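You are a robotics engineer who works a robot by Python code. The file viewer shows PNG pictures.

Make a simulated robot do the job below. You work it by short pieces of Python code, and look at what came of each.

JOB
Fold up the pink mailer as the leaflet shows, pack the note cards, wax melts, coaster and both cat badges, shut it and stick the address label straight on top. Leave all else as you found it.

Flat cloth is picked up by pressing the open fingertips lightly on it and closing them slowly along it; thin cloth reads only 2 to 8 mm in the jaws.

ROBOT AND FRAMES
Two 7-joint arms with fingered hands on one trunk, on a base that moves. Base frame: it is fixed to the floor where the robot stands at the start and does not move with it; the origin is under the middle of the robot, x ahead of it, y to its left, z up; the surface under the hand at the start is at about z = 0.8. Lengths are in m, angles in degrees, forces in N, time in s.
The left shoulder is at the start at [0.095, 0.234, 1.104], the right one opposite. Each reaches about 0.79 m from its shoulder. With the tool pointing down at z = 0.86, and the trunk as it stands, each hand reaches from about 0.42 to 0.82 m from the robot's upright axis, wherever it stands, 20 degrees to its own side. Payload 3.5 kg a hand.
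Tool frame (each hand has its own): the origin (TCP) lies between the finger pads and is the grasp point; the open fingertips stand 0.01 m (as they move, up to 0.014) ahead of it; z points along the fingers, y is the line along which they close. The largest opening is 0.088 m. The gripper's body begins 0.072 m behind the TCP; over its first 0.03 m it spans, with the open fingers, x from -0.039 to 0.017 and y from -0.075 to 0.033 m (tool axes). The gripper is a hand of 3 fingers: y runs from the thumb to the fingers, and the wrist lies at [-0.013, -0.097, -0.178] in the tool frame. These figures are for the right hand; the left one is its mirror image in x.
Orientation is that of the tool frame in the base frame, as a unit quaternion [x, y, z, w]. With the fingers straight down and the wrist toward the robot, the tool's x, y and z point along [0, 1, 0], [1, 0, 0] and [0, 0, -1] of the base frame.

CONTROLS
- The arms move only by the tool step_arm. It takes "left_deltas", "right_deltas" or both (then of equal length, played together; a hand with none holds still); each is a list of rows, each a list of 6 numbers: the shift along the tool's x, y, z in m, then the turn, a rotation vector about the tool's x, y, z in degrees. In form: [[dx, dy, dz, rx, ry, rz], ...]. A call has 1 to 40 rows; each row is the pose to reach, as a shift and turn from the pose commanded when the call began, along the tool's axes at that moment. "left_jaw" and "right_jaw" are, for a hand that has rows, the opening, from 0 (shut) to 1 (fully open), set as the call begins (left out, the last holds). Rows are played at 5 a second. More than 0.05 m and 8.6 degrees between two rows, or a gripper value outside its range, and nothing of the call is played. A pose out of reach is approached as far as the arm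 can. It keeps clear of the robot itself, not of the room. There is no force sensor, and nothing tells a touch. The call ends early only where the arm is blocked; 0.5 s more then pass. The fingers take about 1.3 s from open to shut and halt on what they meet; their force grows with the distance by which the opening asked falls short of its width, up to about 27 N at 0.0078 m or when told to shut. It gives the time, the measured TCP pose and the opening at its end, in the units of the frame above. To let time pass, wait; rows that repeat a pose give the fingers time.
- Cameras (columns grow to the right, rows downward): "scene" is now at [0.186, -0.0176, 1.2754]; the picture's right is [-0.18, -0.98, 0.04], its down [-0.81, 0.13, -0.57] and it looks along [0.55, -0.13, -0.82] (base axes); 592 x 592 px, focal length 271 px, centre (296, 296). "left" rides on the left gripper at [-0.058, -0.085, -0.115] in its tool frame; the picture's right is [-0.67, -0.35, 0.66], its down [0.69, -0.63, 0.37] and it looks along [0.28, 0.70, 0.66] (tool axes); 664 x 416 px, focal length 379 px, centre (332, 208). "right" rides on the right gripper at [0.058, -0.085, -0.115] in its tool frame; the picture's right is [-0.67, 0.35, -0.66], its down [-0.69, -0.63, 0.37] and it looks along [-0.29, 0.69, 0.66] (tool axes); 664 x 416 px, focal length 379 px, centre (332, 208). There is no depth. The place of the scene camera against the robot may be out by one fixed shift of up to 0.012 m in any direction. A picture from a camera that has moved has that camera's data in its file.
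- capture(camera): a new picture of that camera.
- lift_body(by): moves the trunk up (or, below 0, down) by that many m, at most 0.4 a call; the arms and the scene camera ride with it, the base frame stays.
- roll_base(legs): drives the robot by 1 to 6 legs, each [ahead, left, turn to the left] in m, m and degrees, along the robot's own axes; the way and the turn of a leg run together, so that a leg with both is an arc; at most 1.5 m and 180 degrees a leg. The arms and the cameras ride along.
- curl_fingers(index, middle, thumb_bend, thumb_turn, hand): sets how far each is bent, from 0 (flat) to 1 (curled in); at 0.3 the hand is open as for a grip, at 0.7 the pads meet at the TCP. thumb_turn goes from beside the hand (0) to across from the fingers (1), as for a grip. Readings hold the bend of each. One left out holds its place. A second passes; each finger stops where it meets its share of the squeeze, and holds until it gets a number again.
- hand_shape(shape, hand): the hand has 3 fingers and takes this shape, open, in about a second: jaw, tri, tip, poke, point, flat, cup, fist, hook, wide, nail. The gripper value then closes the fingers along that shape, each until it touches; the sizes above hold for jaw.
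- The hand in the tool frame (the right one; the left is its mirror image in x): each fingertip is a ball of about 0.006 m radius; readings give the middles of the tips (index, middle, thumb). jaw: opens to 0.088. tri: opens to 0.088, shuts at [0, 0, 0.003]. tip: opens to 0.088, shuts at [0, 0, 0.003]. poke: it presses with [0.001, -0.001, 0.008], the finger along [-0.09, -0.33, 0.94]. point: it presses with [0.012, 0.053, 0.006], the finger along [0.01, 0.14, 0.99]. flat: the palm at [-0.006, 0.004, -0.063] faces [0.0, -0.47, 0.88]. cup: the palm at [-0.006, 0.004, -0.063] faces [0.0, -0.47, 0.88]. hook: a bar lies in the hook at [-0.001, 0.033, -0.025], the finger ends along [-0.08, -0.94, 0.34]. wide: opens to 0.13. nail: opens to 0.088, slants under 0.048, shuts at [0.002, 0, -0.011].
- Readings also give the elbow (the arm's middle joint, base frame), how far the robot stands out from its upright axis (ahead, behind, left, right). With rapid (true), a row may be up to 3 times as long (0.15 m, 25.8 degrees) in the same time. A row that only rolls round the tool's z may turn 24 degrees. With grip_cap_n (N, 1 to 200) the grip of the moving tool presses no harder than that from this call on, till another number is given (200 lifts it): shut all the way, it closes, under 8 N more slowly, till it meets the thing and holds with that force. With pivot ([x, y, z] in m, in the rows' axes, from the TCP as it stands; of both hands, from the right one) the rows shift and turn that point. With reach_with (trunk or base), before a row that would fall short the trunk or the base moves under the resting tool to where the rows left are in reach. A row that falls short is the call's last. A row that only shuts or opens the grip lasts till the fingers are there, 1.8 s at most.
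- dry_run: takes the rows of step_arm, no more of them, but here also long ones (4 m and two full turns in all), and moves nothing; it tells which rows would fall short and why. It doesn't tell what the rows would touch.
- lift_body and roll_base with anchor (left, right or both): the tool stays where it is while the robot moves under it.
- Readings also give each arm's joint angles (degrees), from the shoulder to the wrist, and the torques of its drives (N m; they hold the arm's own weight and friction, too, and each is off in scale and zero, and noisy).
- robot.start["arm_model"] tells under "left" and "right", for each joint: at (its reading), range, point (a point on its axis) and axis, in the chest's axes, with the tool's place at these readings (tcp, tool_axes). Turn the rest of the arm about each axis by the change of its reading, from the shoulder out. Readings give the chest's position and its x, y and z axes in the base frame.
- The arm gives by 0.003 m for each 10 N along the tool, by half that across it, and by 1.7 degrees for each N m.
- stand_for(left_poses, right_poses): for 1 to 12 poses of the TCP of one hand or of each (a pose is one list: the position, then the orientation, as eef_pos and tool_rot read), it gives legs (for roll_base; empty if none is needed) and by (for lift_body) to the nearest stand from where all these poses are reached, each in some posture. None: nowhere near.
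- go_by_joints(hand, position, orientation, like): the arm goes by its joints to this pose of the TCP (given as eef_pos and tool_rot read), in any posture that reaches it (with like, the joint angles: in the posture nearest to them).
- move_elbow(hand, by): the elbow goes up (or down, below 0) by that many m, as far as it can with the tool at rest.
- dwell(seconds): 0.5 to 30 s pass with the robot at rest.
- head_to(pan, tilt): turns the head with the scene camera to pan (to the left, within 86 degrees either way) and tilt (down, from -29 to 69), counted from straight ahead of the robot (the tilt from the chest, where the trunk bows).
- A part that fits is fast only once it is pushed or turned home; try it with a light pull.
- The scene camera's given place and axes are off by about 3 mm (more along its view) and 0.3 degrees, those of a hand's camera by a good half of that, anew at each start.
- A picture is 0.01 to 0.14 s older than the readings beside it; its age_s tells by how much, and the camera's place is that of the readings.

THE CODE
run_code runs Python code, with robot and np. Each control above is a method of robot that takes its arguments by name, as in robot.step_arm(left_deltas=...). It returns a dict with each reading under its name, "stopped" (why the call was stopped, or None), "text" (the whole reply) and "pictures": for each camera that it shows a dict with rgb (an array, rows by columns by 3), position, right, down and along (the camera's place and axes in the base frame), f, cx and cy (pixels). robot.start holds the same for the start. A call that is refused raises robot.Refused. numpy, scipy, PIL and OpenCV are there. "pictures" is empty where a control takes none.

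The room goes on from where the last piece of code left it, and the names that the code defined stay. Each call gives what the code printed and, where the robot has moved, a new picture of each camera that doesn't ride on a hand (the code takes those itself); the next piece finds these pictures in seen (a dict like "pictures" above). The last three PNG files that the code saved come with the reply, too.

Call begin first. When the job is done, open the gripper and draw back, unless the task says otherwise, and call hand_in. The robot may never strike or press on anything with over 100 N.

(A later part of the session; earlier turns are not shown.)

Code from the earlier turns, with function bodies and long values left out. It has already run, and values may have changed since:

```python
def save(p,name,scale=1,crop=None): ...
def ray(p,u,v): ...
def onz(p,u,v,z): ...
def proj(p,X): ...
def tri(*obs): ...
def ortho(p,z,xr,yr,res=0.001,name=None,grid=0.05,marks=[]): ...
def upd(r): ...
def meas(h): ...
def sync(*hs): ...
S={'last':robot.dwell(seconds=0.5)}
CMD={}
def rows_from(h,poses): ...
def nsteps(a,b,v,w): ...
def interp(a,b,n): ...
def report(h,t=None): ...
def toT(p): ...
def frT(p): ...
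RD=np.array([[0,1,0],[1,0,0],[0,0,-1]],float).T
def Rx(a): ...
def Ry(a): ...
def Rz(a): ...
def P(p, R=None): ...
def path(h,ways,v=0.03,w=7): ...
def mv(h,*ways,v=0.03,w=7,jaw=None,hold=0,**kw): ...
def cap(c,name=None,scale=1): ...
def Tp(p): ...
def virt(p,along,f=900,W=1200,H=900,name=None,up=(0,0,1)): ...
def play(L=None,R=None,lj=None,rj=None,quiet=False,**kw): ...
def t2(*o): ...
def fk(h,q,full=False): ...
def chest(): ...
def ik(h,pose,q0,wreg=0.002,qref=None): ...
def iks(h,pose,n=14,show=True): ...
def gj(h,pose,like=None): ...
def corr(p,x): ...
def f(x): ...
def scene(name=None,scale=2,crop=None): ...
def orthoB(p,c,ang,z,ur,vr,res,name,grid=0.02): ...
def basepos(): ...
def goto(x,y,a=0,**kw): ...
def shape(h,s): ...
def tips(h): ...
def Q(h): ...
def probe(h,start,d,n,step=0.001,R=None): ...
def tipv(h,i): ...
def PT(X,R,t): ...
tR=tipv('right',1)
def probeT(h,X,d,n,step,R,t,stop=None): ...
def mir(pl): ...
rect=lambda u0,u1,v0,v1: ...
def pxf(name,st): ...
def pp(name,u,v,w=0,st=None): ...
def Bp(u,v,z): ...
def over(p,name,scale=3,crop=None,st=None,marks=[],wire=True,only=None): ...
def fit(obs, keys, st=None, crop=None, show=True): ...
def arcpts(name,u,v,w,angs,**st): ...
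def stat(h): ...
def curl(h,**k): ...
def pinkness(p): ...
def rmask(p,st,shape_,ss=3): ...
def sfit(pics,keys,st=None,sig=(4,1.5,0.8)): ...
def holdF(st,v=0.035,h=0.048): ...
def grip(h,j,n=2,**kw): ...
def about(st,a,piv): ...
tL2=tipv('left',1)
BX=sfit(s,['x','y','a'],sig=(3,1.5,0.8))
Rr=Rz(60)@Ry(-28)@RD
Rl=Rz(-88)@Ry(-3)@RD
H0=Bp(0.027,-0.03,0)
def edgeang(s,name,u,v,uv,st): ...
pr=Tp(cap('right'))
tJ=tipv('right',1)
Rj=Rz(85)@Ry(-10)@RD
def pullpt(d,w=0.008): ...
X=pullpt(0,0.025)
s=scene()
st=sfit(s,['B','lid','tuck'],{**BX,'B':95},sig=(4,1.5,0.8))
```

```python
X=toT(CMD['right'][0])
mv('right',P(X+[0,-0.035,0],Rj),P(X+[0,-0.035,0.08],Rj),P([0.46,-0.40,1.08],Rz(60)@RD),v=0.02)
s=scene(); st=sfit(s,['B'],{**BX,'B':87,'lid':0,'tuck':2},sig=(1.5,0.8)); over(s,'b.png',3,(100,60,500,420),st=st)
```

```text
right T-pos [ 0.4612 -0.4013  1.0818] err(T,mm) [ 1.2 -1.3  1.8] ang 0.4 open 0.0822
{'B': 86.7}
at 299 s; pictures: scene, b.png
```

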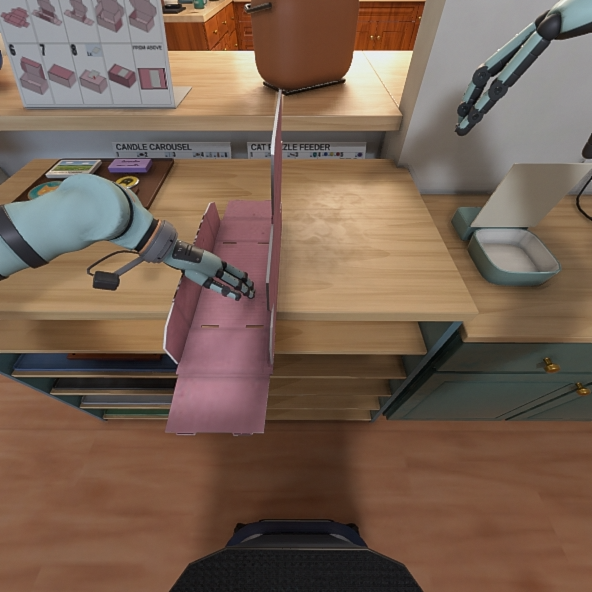

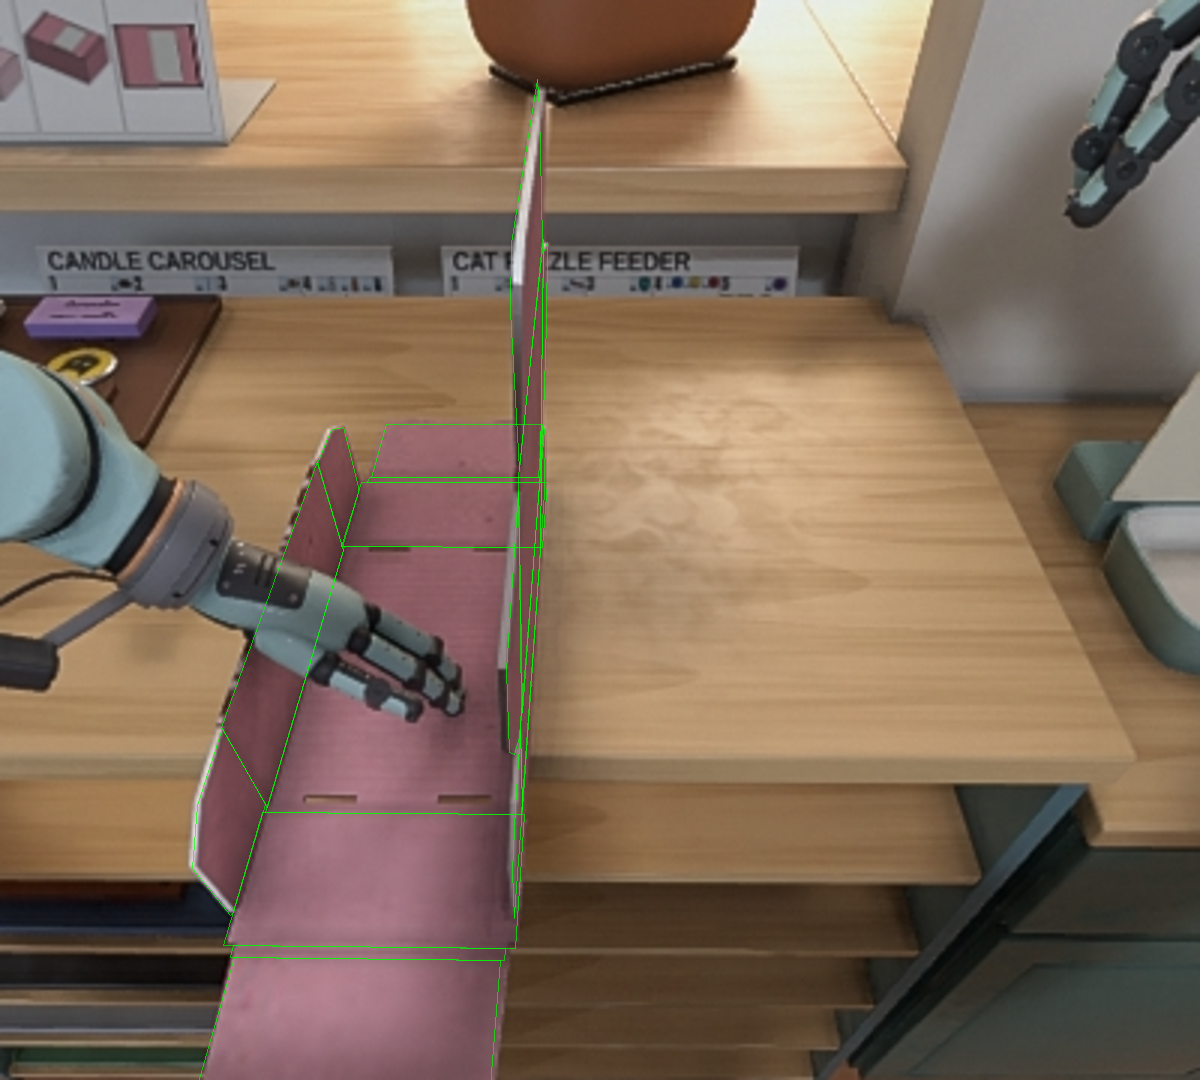

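```python
BX.update(B=87,lid=0,tuck=2)
mv('right',P([0.44,-0.46,1.02],Rz(60)@RD))
mv('left',PT(H0+[0,0,0.05],Rl,tL2),PT(H0+[0.02,0.06,0.13],Rl,tL2),v=0.02)
shape('left','jaw')
s=scene(); BX=sfit(s,['x','y','a'],sig=(1.5,0.8))
mv('left',holdF(BX,h=0.12),jaw=0.4); mv('left',holdF(BX,h=0.046),v=0.015)
grip('left',0.0)
st0=dict(BX)
ways=[holdF(dict(x=st0['x']+(0.53-st0['x'])*k/8,y=st0['y']+(-0.12-st0['y'])*k/8,a=st0['a']+(0-st0['a'])*k/8),h=0.046) for k in range(1,9)]
mv('left',*ways,v=0.01,w=3.5)
s=scene(); BX.update(x=0.53,y=-0.12,a=-3); BX=sfit(s,['x','y','a'],sig=(8,6,4,1.5,0.8)); over(s,'b.png',3,(40,60,440,420))
```

```text
right T-pos [ 0.4413 -0.4622  1.021 ] err(T,mm) [ 1.3 -2.2  1. ] ang 0.4 open 0.0822
left T-pos [ 0.518  -0.0018  0.9279] err(T,mm) [1.5 1.4 0.2] ang 0.3 open 0.0326
{'x': 0.538, 'y': -0.0966, 'a': -90.4}
left T-pos [ 0.5745 -0.0244  0.9184] err(T,mm) [ 1.1  2.1 -0.3] ang 0.5 open 0.0381
left T-pos [ 0.5735 -0.0256  0.8441] err(T,mm) [ 0.1  1.  -0.6] ang 0.3 open 0.034
left opening 0.0001 [[-0.0051, 0.005, 0.0029], [0.0058, 0.0047, 0.0029], [-0.0014, -0.0056, 0.0021]]
left T-pos [ 0.4609 -0.0835  0.8446] err(T,mm) [ 1.2  1.5 -0.1] ang 0.6 open 0.0001
{'x': 0.5259, 'y': -0.1205, 'a': -1.3}
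at 315 s; pictures: scene, b.png
```

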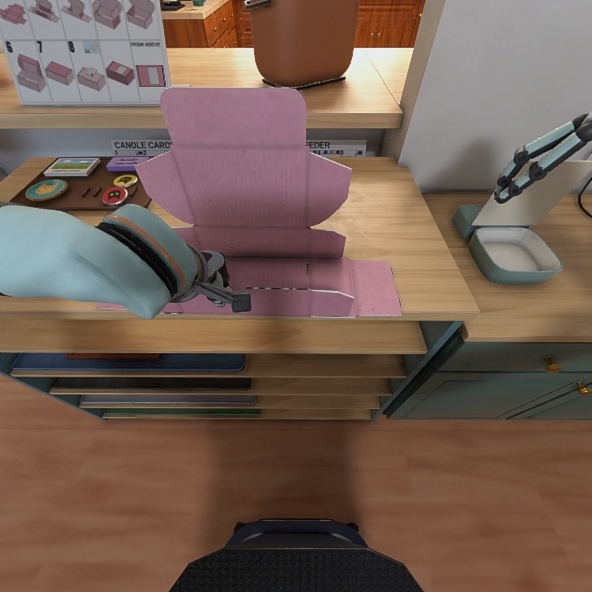

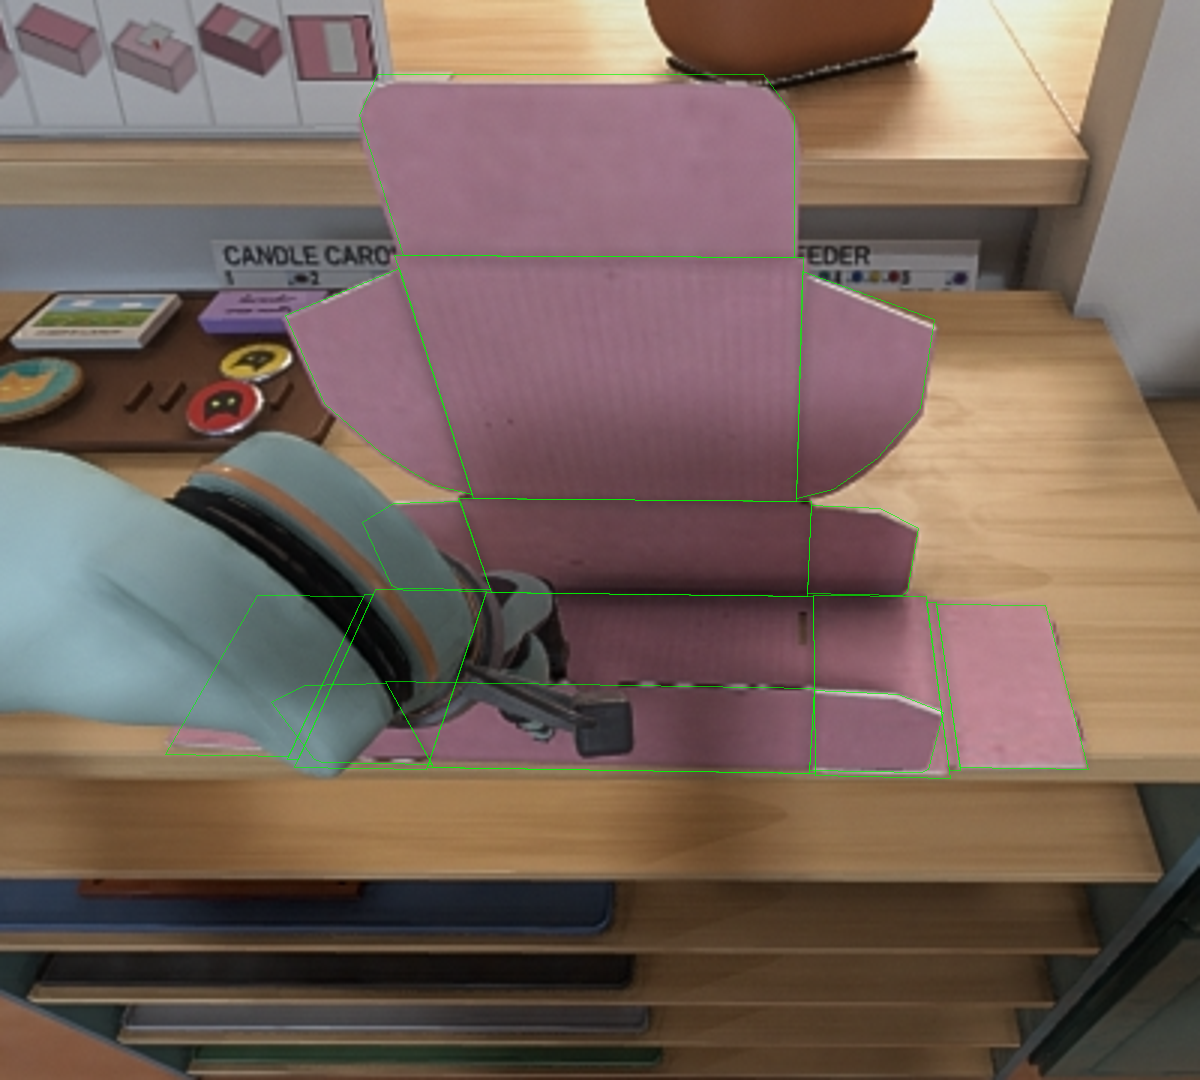

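```python
X=toT(CMD['left'][0]); mv('left',P(X+[-0.016,0,0],Rz(1)@RD),v=0.006)
grip('left',0.4)
X=toT(CMD['left'][0]); mv('left',P(X+[0,0,0.06],RD),P([0.45,0.08,0.96],Rz(-60)@RD),v=0.02)
shape('left','flat'); r=curl('left',index=0.22,middle=0.25); tL2=tipv('left',1)
shape('right','flat')
goto(-0.04,-0.12)
s=scene(); BX['x']-=0.016; BX=sfit(s,['x','y','a','B','tuck'],sig=(4,1.5,0.8)); over(s,'b.png',3,(100,60,500,380))
```

```text
left T-pos [ 0.4448 -0.0849  0.8452] err(T,mm) [1.1 0.1 0.5] ang 0.2 open 0.0001
left opening 0.0352 [[-0.0047, 0.0236, 0.0031], [0.0097, 0.0237, 0.0024], [0.0005, -0.0241, 0.0017]]
left T-pos [0.4508 0.0817 0.9586] err(T,mm) [ 0.8  1.7 -1.4] ang 0.1 open 0.0353
base [-0.0399 -0.1188 -0.2   ] None
{'x': 0.5145, 'y': -0.1164, 'a': 1.0, 'B': 90.5, 'tuck': -0.2}
at 325 s; pictures: scene, b.png
```

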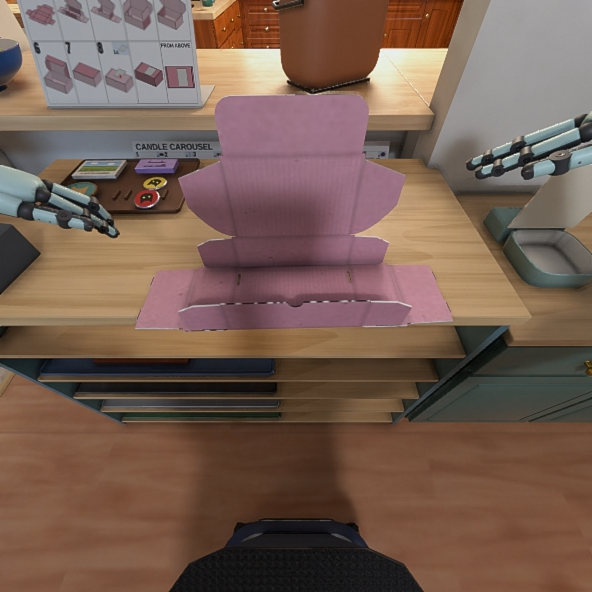

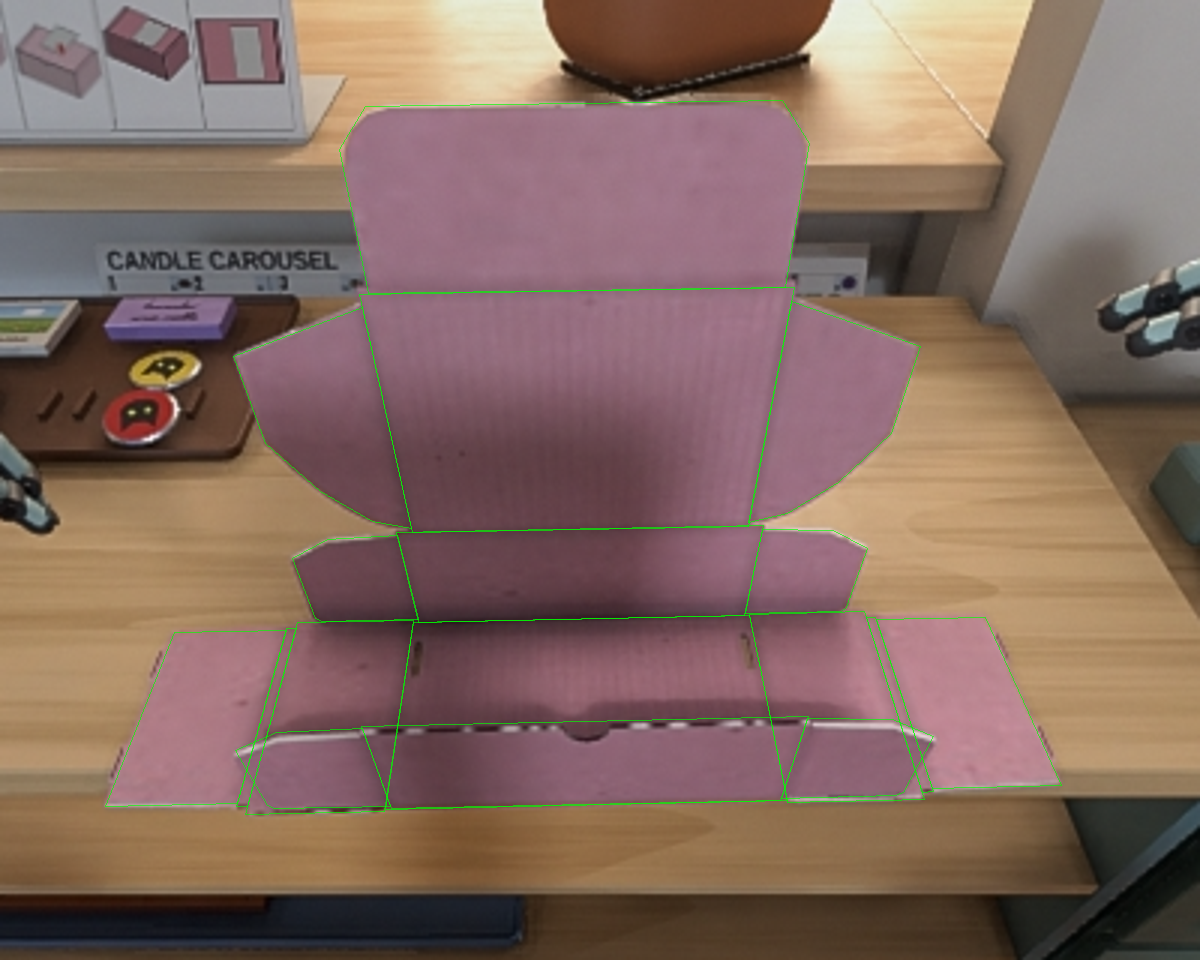

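```python
BX.update(B=89,F=89,tuck=2)
goto(0.0,-0.12)
Rl=Rz(-86)@Ry(-5)@RD; H0=Bp(0.008,-0.005,0)
mv('left',PT(H0+[0,0.03,0.13],Rl,tL2),PT(H0+[0,0,0.02],Rl,tL2),v=0.02)
mv('left',PT(H0+[0,0,0.004],Rl,tL2),v=0.005); stat('left')
r=curl('right',index=0.85); print(r['right_fingertips'],r['right_bend']); tR=tipv('right',1)
def earpose(h,name,a,yaw,r=0.047,hh=0.027,w=-0.010,t=None,pitch=0):
    sg=1 if name[-1]=='L' else -1; su=-1 if name[1]=='F' else 1
    X=pp(name,su*(0.0695+hh),sg*(0.105+r),w,{**BX,name:a})
    return PT(X,Rz(-sg*yaw+BX['a'])@Ry(pitch)@RD,t)
q=Q('right')
for nm,a,y in [('eFR',-20,80),('eFR',125,90),('eBR',-20,95),('eBR',125,90)]:
    o=ik('right',earpose('right',nm,a,y,t=tR),q);q=o['q'];print(o)
p0=earpose('right','eFR',-15,80,t=tR)
mv('right',(p0[0]+[0,0,0.10],p0[1]),p0,v=0.02)
s=scene(); over(s,'b.png',4,(200,200,500,400),wire=False,marks=[tips('right')[1]])
```

```text
base [ 0.0029 -0.1215  0.    ] None
left T-pos [ 0.5108 -0.0672  0.8162] err(T,mm) [ 1.2 -1.7 -0.2] ang 0.2 open 0.0324
left T-pos [ 0.5102 -0.0645  0.8028] err(T,mm) [0.6 1.  2.4] ang 1.0 open 0.0324
left T-pos [ 0.5102 -0.0645  0.8028] err(T,mm) [0.6 1.  2.4] ang 1.0 open 0.0324
   tips  [[0.5085, -0.123, 0.8104], [0.5239, -0.1215, 0.8062], [0.4797, -0.1094, 0.8464]] [0.22, 0.24, 0.33, 0.16] [8.01, 4.15, 3.02, 0.29, 0.04, -0.37, -0.02]
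[[0.0075, 0.0291, 0.0041], [-0.0091, 0.0885, -0.0162], [0.0344, 0.0479, -0.0399]] [0.48, 0.0, 0.73, 0.06]
{'q': array([ 28.,  81.,  -6., 131., 126., -79., -12.]), 'ep': np.float64(0.0), 'ea': np.float64(0.0), 'margin': 13, 'elbow': array([ 0.191, -0.645,  0.95 ])}
{'q': array([ 60.,  67., -32., 112., 128., -88., -15.]), 'ep': np.float64(0.0), 'ea': np.float64(0.0), 'margin': 32, 'elbow': array([ 0.3  , -0.59 ,  0.931])}
{'q': array([  73.,   51.,  -29.,   69.,  136., -115.,  -31.]), 'ep': np.float64(0.0), 'ea': np.float64(0.0), 'margin': 28, 'elbow': array([ 0.366, -0.52 ,  0.924])}
{'q': array([ 65.,  60., -33.,  99., 129., -95., -17.]), 'ep': np.float64(0.0), 'ea': np.float64(0.0), 'margin': 35, 'elbow': array([ 0.33 , -0.561,  0.921])}
right T-pos [ 0.4027 -0.351   0.8092] err(T,mm) [0.1 0.8 0.1] ang 0.1 open 0.0548
at 336 s; pictures: scene, b.png
```

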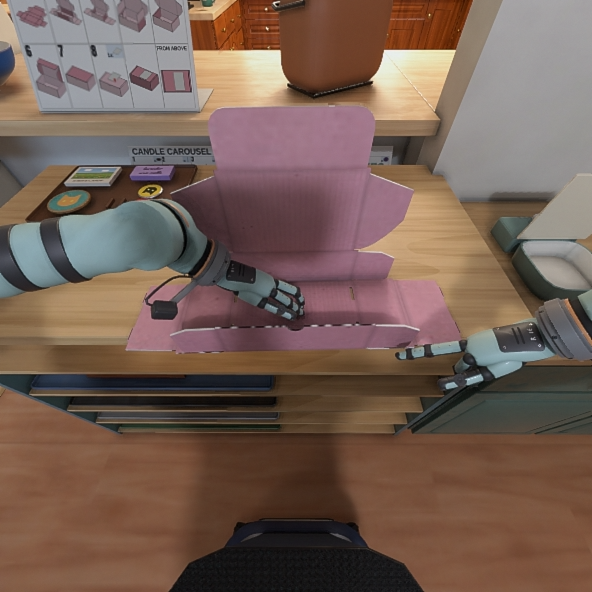

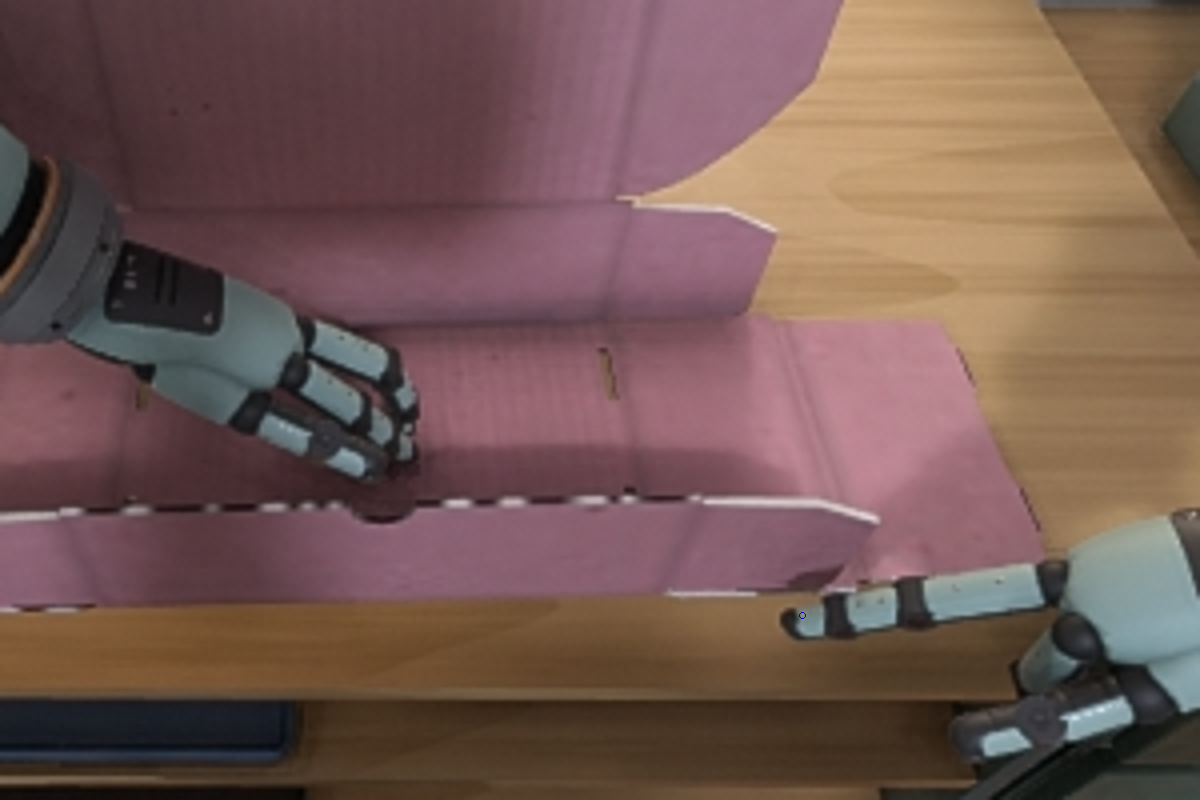

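```python
print(S['last']['right_fingertips'],S['last']['right_bend'],tips('right'))
assert tips('right')[0,2]>0.82
ways=[earpose('right','eFR',a,80+10*min(1,max(a,0)/90),t=tR) for a in range(-5,126,10)]
mv('right',*ways,v=0.01,hold=2)
s=scene(); over(s,'a.png',4,(200,200,500,400),st={**BX,'eFR':125},only=['eFR','F','base'])
ways=[earpose('right','eFR',a,90,t=tR) for a in range(115,54,-10)]
mv('right',*ways,v=0.012)
s=scene(); over(s,'b.png',4,(200,200,500,400),st={**BX,'eFR':90},only=['eFR','F','base'])
```

```text
[[0.0034, -0.0139, -0.0225], [-0.0091, 0.0885, -0.0162], [0.0331, 0.047, -0.0393]] [0.85, 0.0, 0.73, 0.1] [[ 0.3972 -0.3643  0.8317]
 [ 0.4254 -0.265   0.8256]
 [ 0.3773 -0.2995  0.8486]]
right T-pos [ 0.481  -0.2917  0.8125] err(T,mm) [-1.8 -0.   2.2] ang 0.2 open 0.0548
right T-pos [ 0.4706 -0.3468  0.8097] err(T,mm) [-1.7 -0.9 -0.4] ang 0.2 open 0.0548
at 342 s; pictures: scene, a.png, b.png
```

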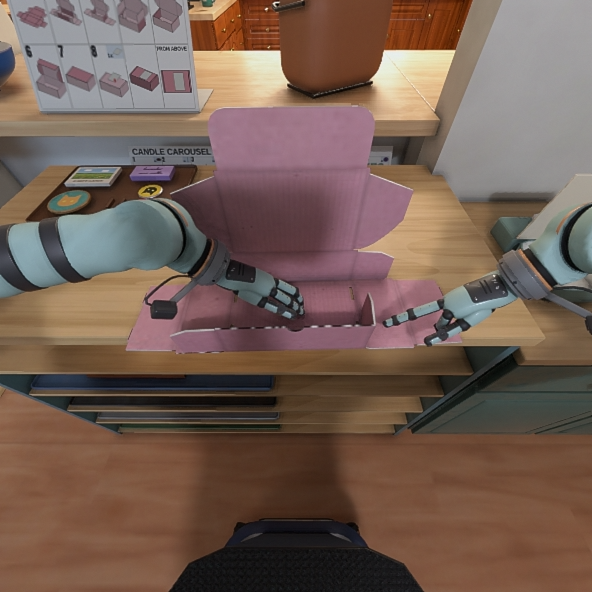

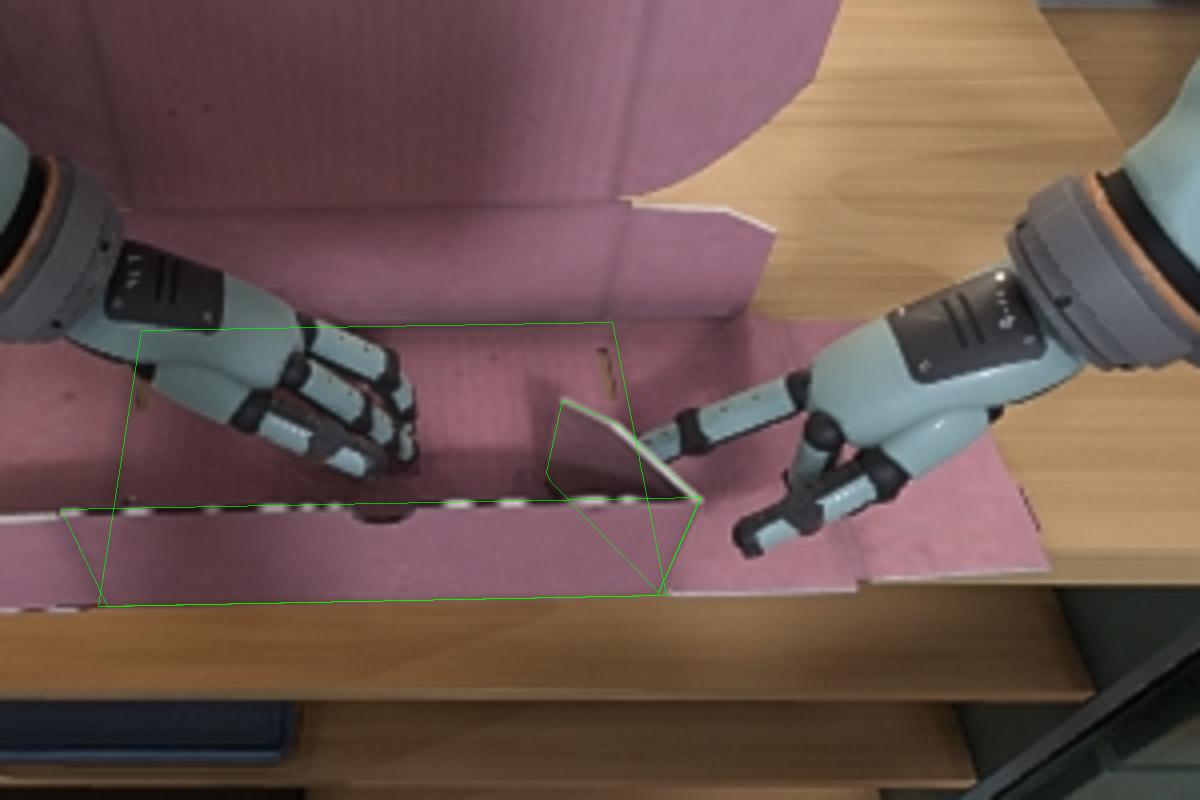

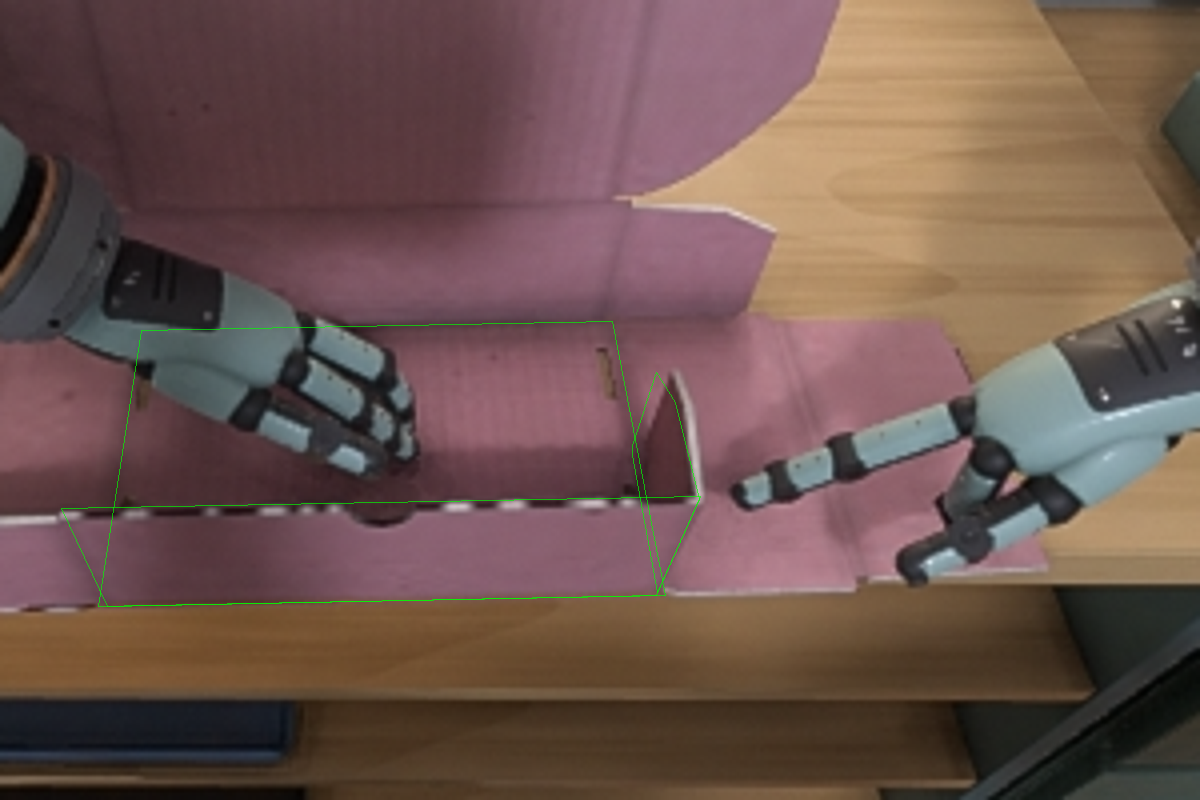

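```python
ways=[earpose('right','eFR',a,90,t=tR) for a in list(range(70,131,10))]
mv('right',*ways,v=0.012,hold=3)
ways=[earpose('right','eFR',a,90,t=tR) for a in range(115,54,-10)]
mv('right',*ways,v=0.012)
# out past the ear's tip, behind the back ear
Rr=Rz(91)@RD
mv('right',PT(Bp(-0.02,-0.195,0.03),Rr,tR),PT(Bp(0.095,-0.195,0.03),Rz(95)@RD,tR),earpose('right','eBR',-15,95,t=tR),v=0.02)
s=scene(); over(s,'a.png',4,(200,200,500,400),st={**BX,'eFR':90},only=['eFR','F','base','eBR'],marks=list(tips('right')))
```

```text
right T-pos [ 0.4788 -0.2874  0.8108] err(T,mm) [-2.2  0.6  0.6] ang 0.2 open 0.0548
right T-pos [ 0.47   -0.3464  0.8114] err(T,mm) [-2.4 -0.6  1.3] ang 0.2 open 0.0548
right T-pos [ 0.6087 -0.3513  0.81  ] err(T,mm) [-0.5  0.2  0.9] ang 0.3 open 0.0548
at 351 s; pictures: scene, a.png
```

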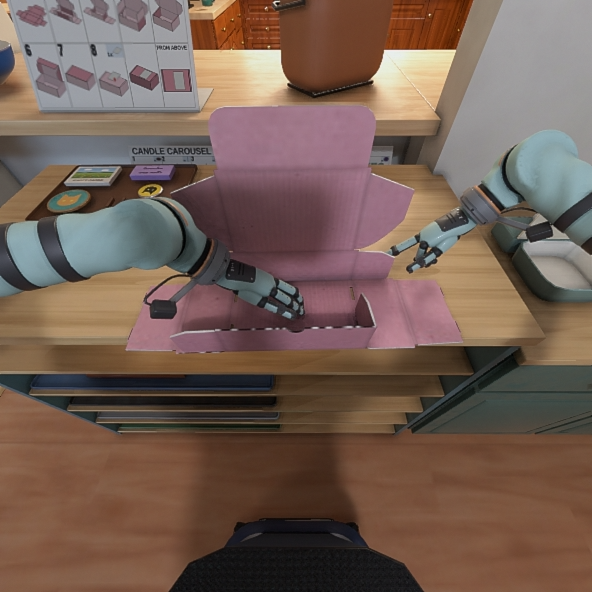

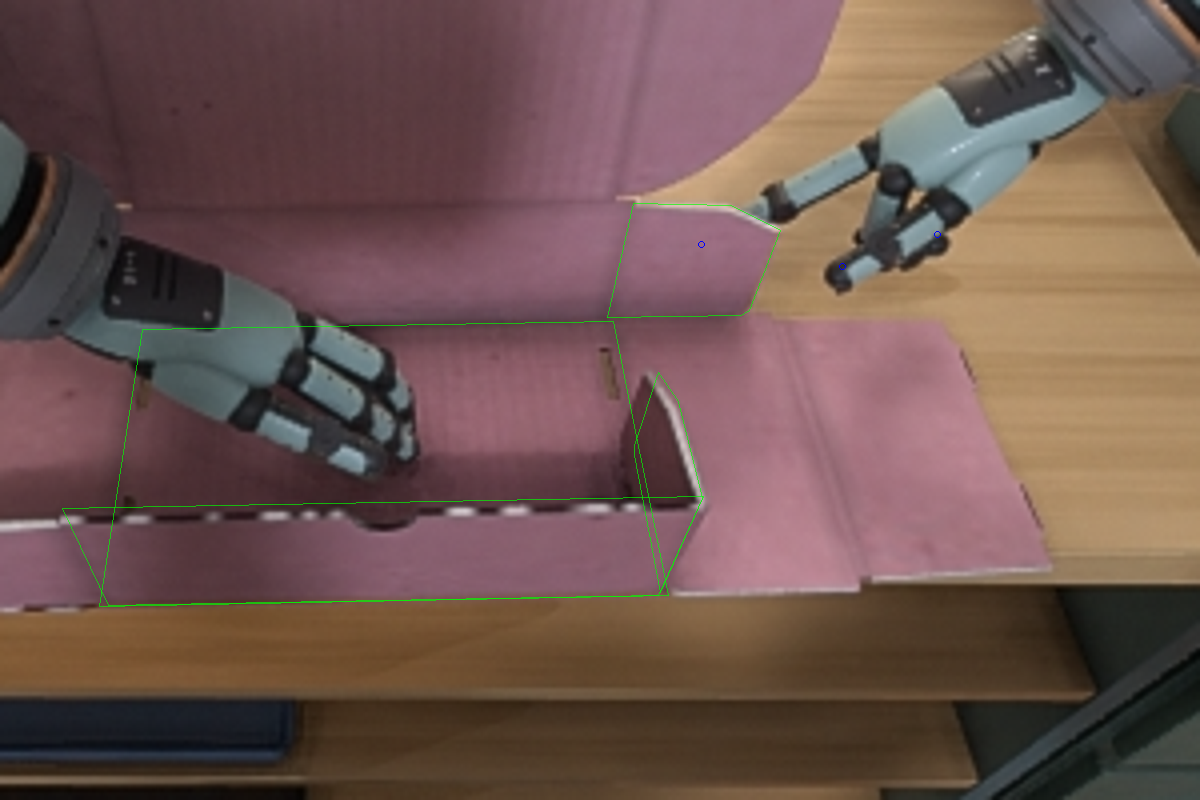

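```python
BX.update(eFR=93,F=85.5)
ways=[earpose('right','eBR',a,95-5*min(1,max(a,0)/90),t=tR) for a in range(0,131,10)]
mv('right',*ways,v=0.01,hold=3)
s=scene(); over(s,'a.png',4,(200,200,500,400),st={**BX,'eBR':130},only=['eFR','F','base','eBR','B'])
ways=[earpose('right','eBR',a,90,t=tR) for a in range(115,54,-10)]
mv('right',*ways,v=0.012)
s=scene(); over(s,'b.png',4,(200,200,500,400),st={**BX,'eBR':90},only=['eFR','F','base','eBR','B'])
```

```text
right T-pos [ 0.5355 -0.2871  0.8092] err(T,mm) [-0.5 -0.1 -1. ] ang 0.2 open 0.0548
right T-pos [ 0.545  -0.3453  0.8095] err(T,mm) [-1.8 -0.8 -0.6] ang 0.2 open 0.0548
at 357 s; pictures: scene, a.png, b.png
```

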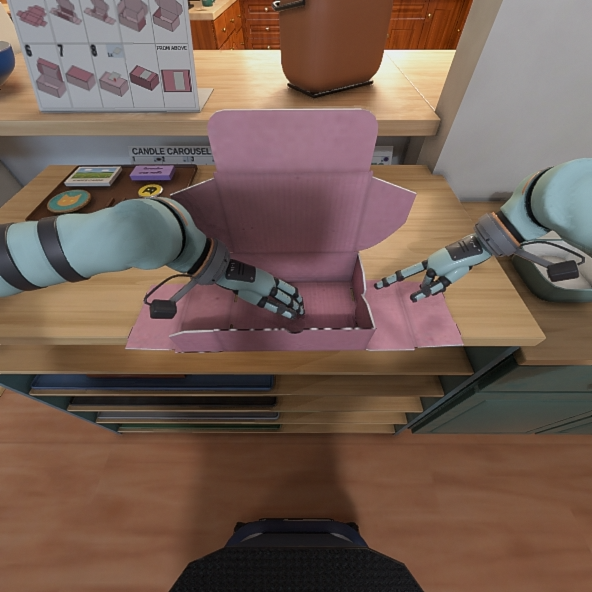

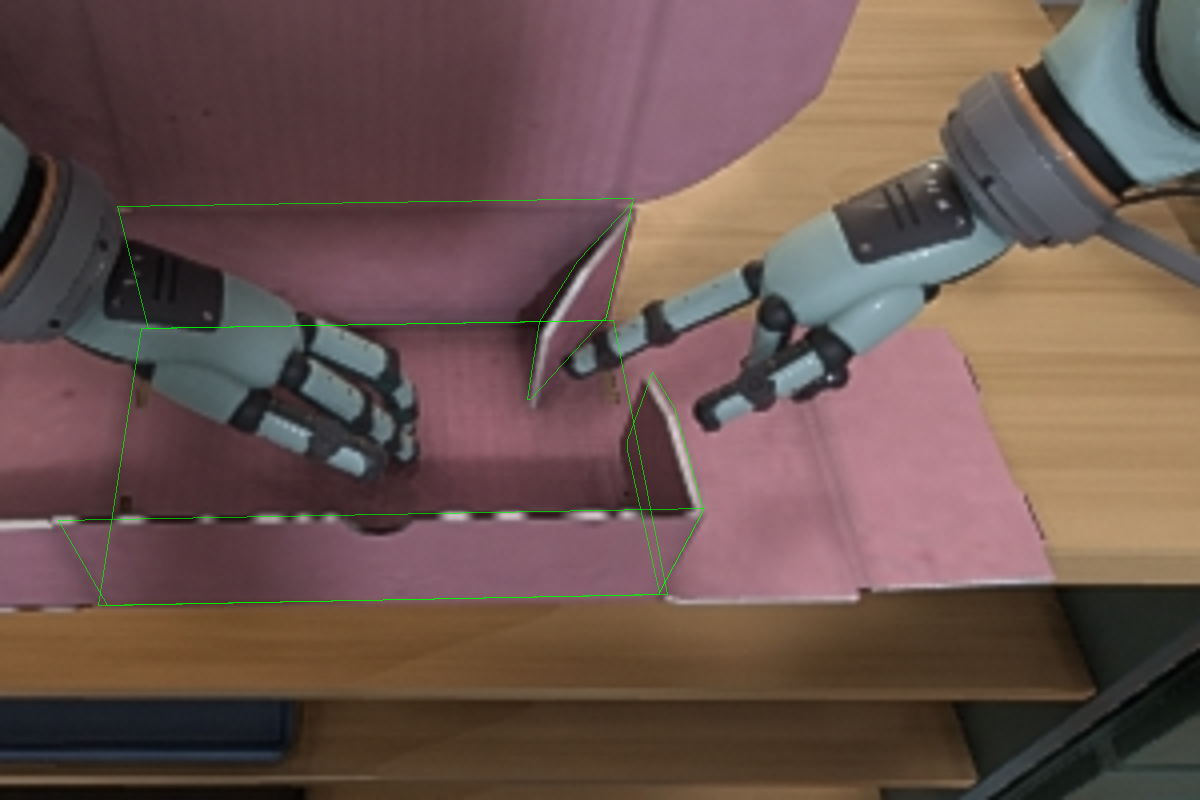

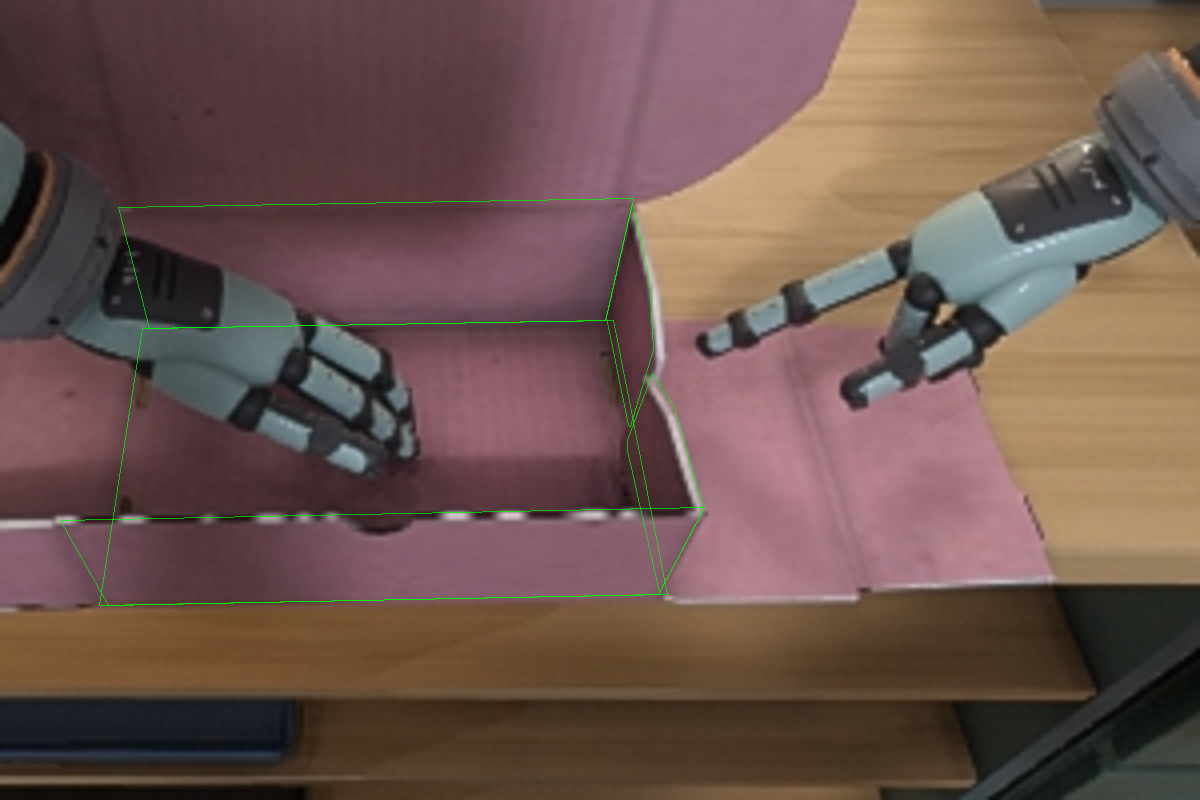

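```python
BX.update(eBR=88)
mv('right',PT(Bp(0.0,-0.20,0.05),Rz(88)@RD,tR),PT(Bp(0.0,-0.20,0.13),Rz(85)@RD,tR),v=0.02)
mv('left',PT(H0+[0,0,0.04],Rl,tL2),PT(H0+[-0.01,0.10,0.11],Rl,tL2),PT(H0+[-0.05,0.2,0.12],Rz(-80)@RD,tL2),v=0.02)
shape('right','flat'); upd(robot.dwell(seconds=1)); r=curl('right',index=0.22,middle=0.25); tR2=tipv('right',1); print(r['right_fingertips'])
shape('left','flat'); curl('left',index=0.85); r=upd(robot.dwell(seconds=1.5)); tL=tipv('left',1); print(r['left_fingertips'])
s=scene(); BX=sfit(s,['x','y','a','B'],sig=(3,1.5,0.8)); over(s,'b.png',3,(100,80,500,400))
```

```text
right T-pos [ 0.4999 -0.4046  0.9129] err(T,mm) [-1.4 -0.9  0.4] ang 0.1 open 0.0548
left T-pos [0.4537 0.1324 0.9214] err(T,mm) [-0.1 -0.4  0.1] ang 0.1 open 0.0324
[[0.0057, 0.0586, -0.0017], [-0.0084, 0.0567, 0.0029], [0.0323, 0.047, -0.0392]]
[[-0.003, -0.0135, -0.0221], [0.0088, 0.0894, -0.0172], [-0.0335, 0.0469, -0.0391]]
{'x': 0.5129, 'y': -0.1158, 'a': 0.3, 'B': 91.7}
at 371 s; pictures: scene, b.png
```

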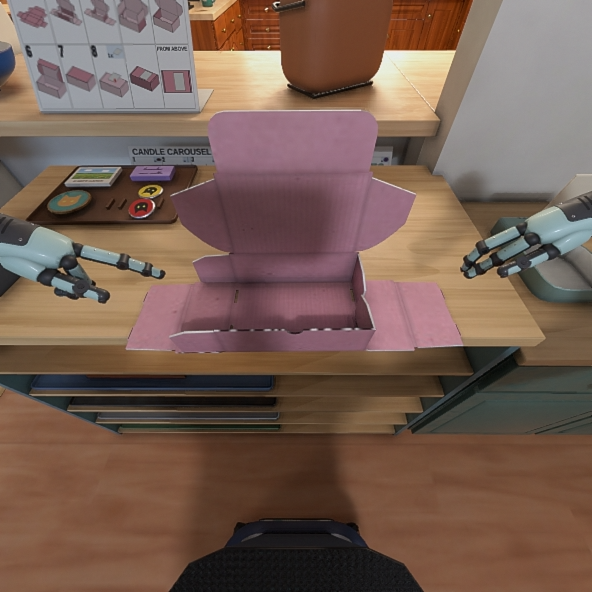

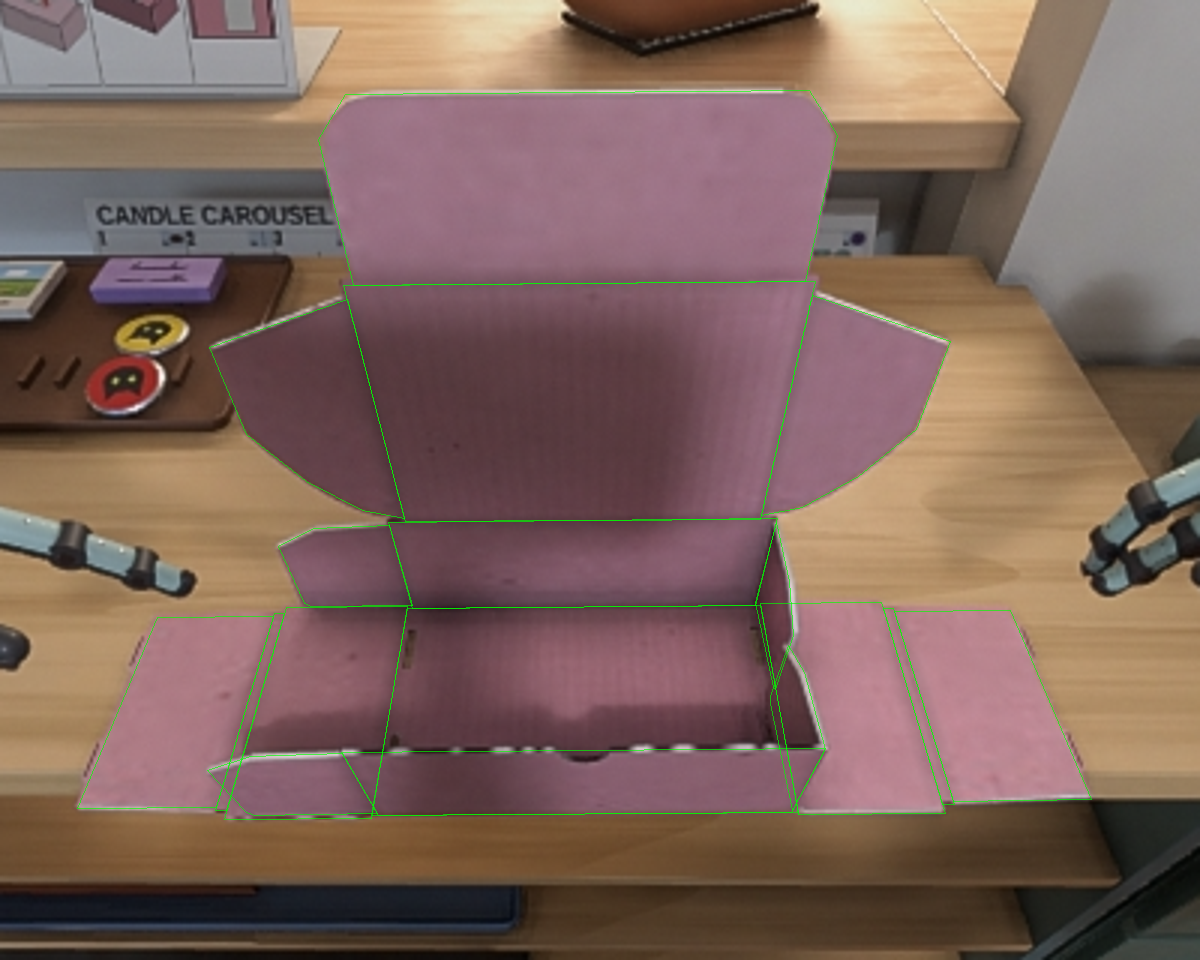

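```python
Rh=Rz(86)@Ry(-3)@RD; H1=Bp(0.008,0.008,0)
mv('right',PT(H1+[0,-0.02,0.12],Rh,tR2),PT(H1+[0,0,0.02],Rh,tR2),v=0.02)
mv('right',PT(H1+[0,0,0.004],Rh,tR2),v=0.005); stat('right')
p0=earpose('left','eFL',-18,80,t=tL)
mv('left',(p0[0]+[0,0,0.09],p0[1]),p0,v=0.02)
ways=[earpose('left','eFL',a,80+10*min(1,max(a,0)/90),t=tL) for a in range(-10,131,10)]
mv('left',*ways,v=0.01,hold=4)
s=scene(); over(s,'a.png',4,(100,200,400,400),st={**BX,'eFL':130},only=['eFL','F','base','eBL','B'])
ways=[earpose('left','eFL',a,90,t=tL) for a in range(115,54,-10)]
mv('left',*ways,v=0.012)
s=scene(); over(s,'b.png',4,(100,200,400,400),st={**BX,'eFL':90},only=['eFL','F','base','eBL','B'])
print(Q('left'),toT(S['last']['left_elbow']))
```

```text
right T-pos [ 0.5074 -0.1644  0.8194] err(T,mm) [-1.1 -0.6  0.8] ang 0.3 open 0.0328
right T-pos [ 0.5082 -0.164   0.8062] err(T,mm) [-0.3 -0.3  3.6] ang 0.7 open 0.0328
right T-pos [ 0.5082 -0.164   0.8062] err(T,mm) [-0.3 -0.3  3.6] ang 0.7 open 0.0328
   tips  [[0.5068, -0.1054, 0.8117], [0.5219, -0.1073, 0.8084], [0.4792, -0.1175, 0.8484]] [0.22, 0.25, 0.35, 0.19] [8.07, 4.5, 2.17, 0.81, -0.1, -0.26, -0.01]
left T-pos [0.3949 0.1156 0.8044] err(T,mm) [ 3.1 -1.  -2.1] ang 0.1 open 0.0549
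left T-pos [0.4751 0.0559 0.8116] err(T,mm) [ 1.3  0.  -0.1] ang 0.3 open 0.0549
left T-pos [0.4627 0.1131 0.8109] err(T,mm) [-1.2 -0.4 -0.1] ang 0.2 open 0.0549
[78.2, 91.0, -64.3, 117.1, 140.6, -63.9, -38.9] [0.2544 0.389  1.0462]
at 387 s; pictures: scene, a.png, b.png
```

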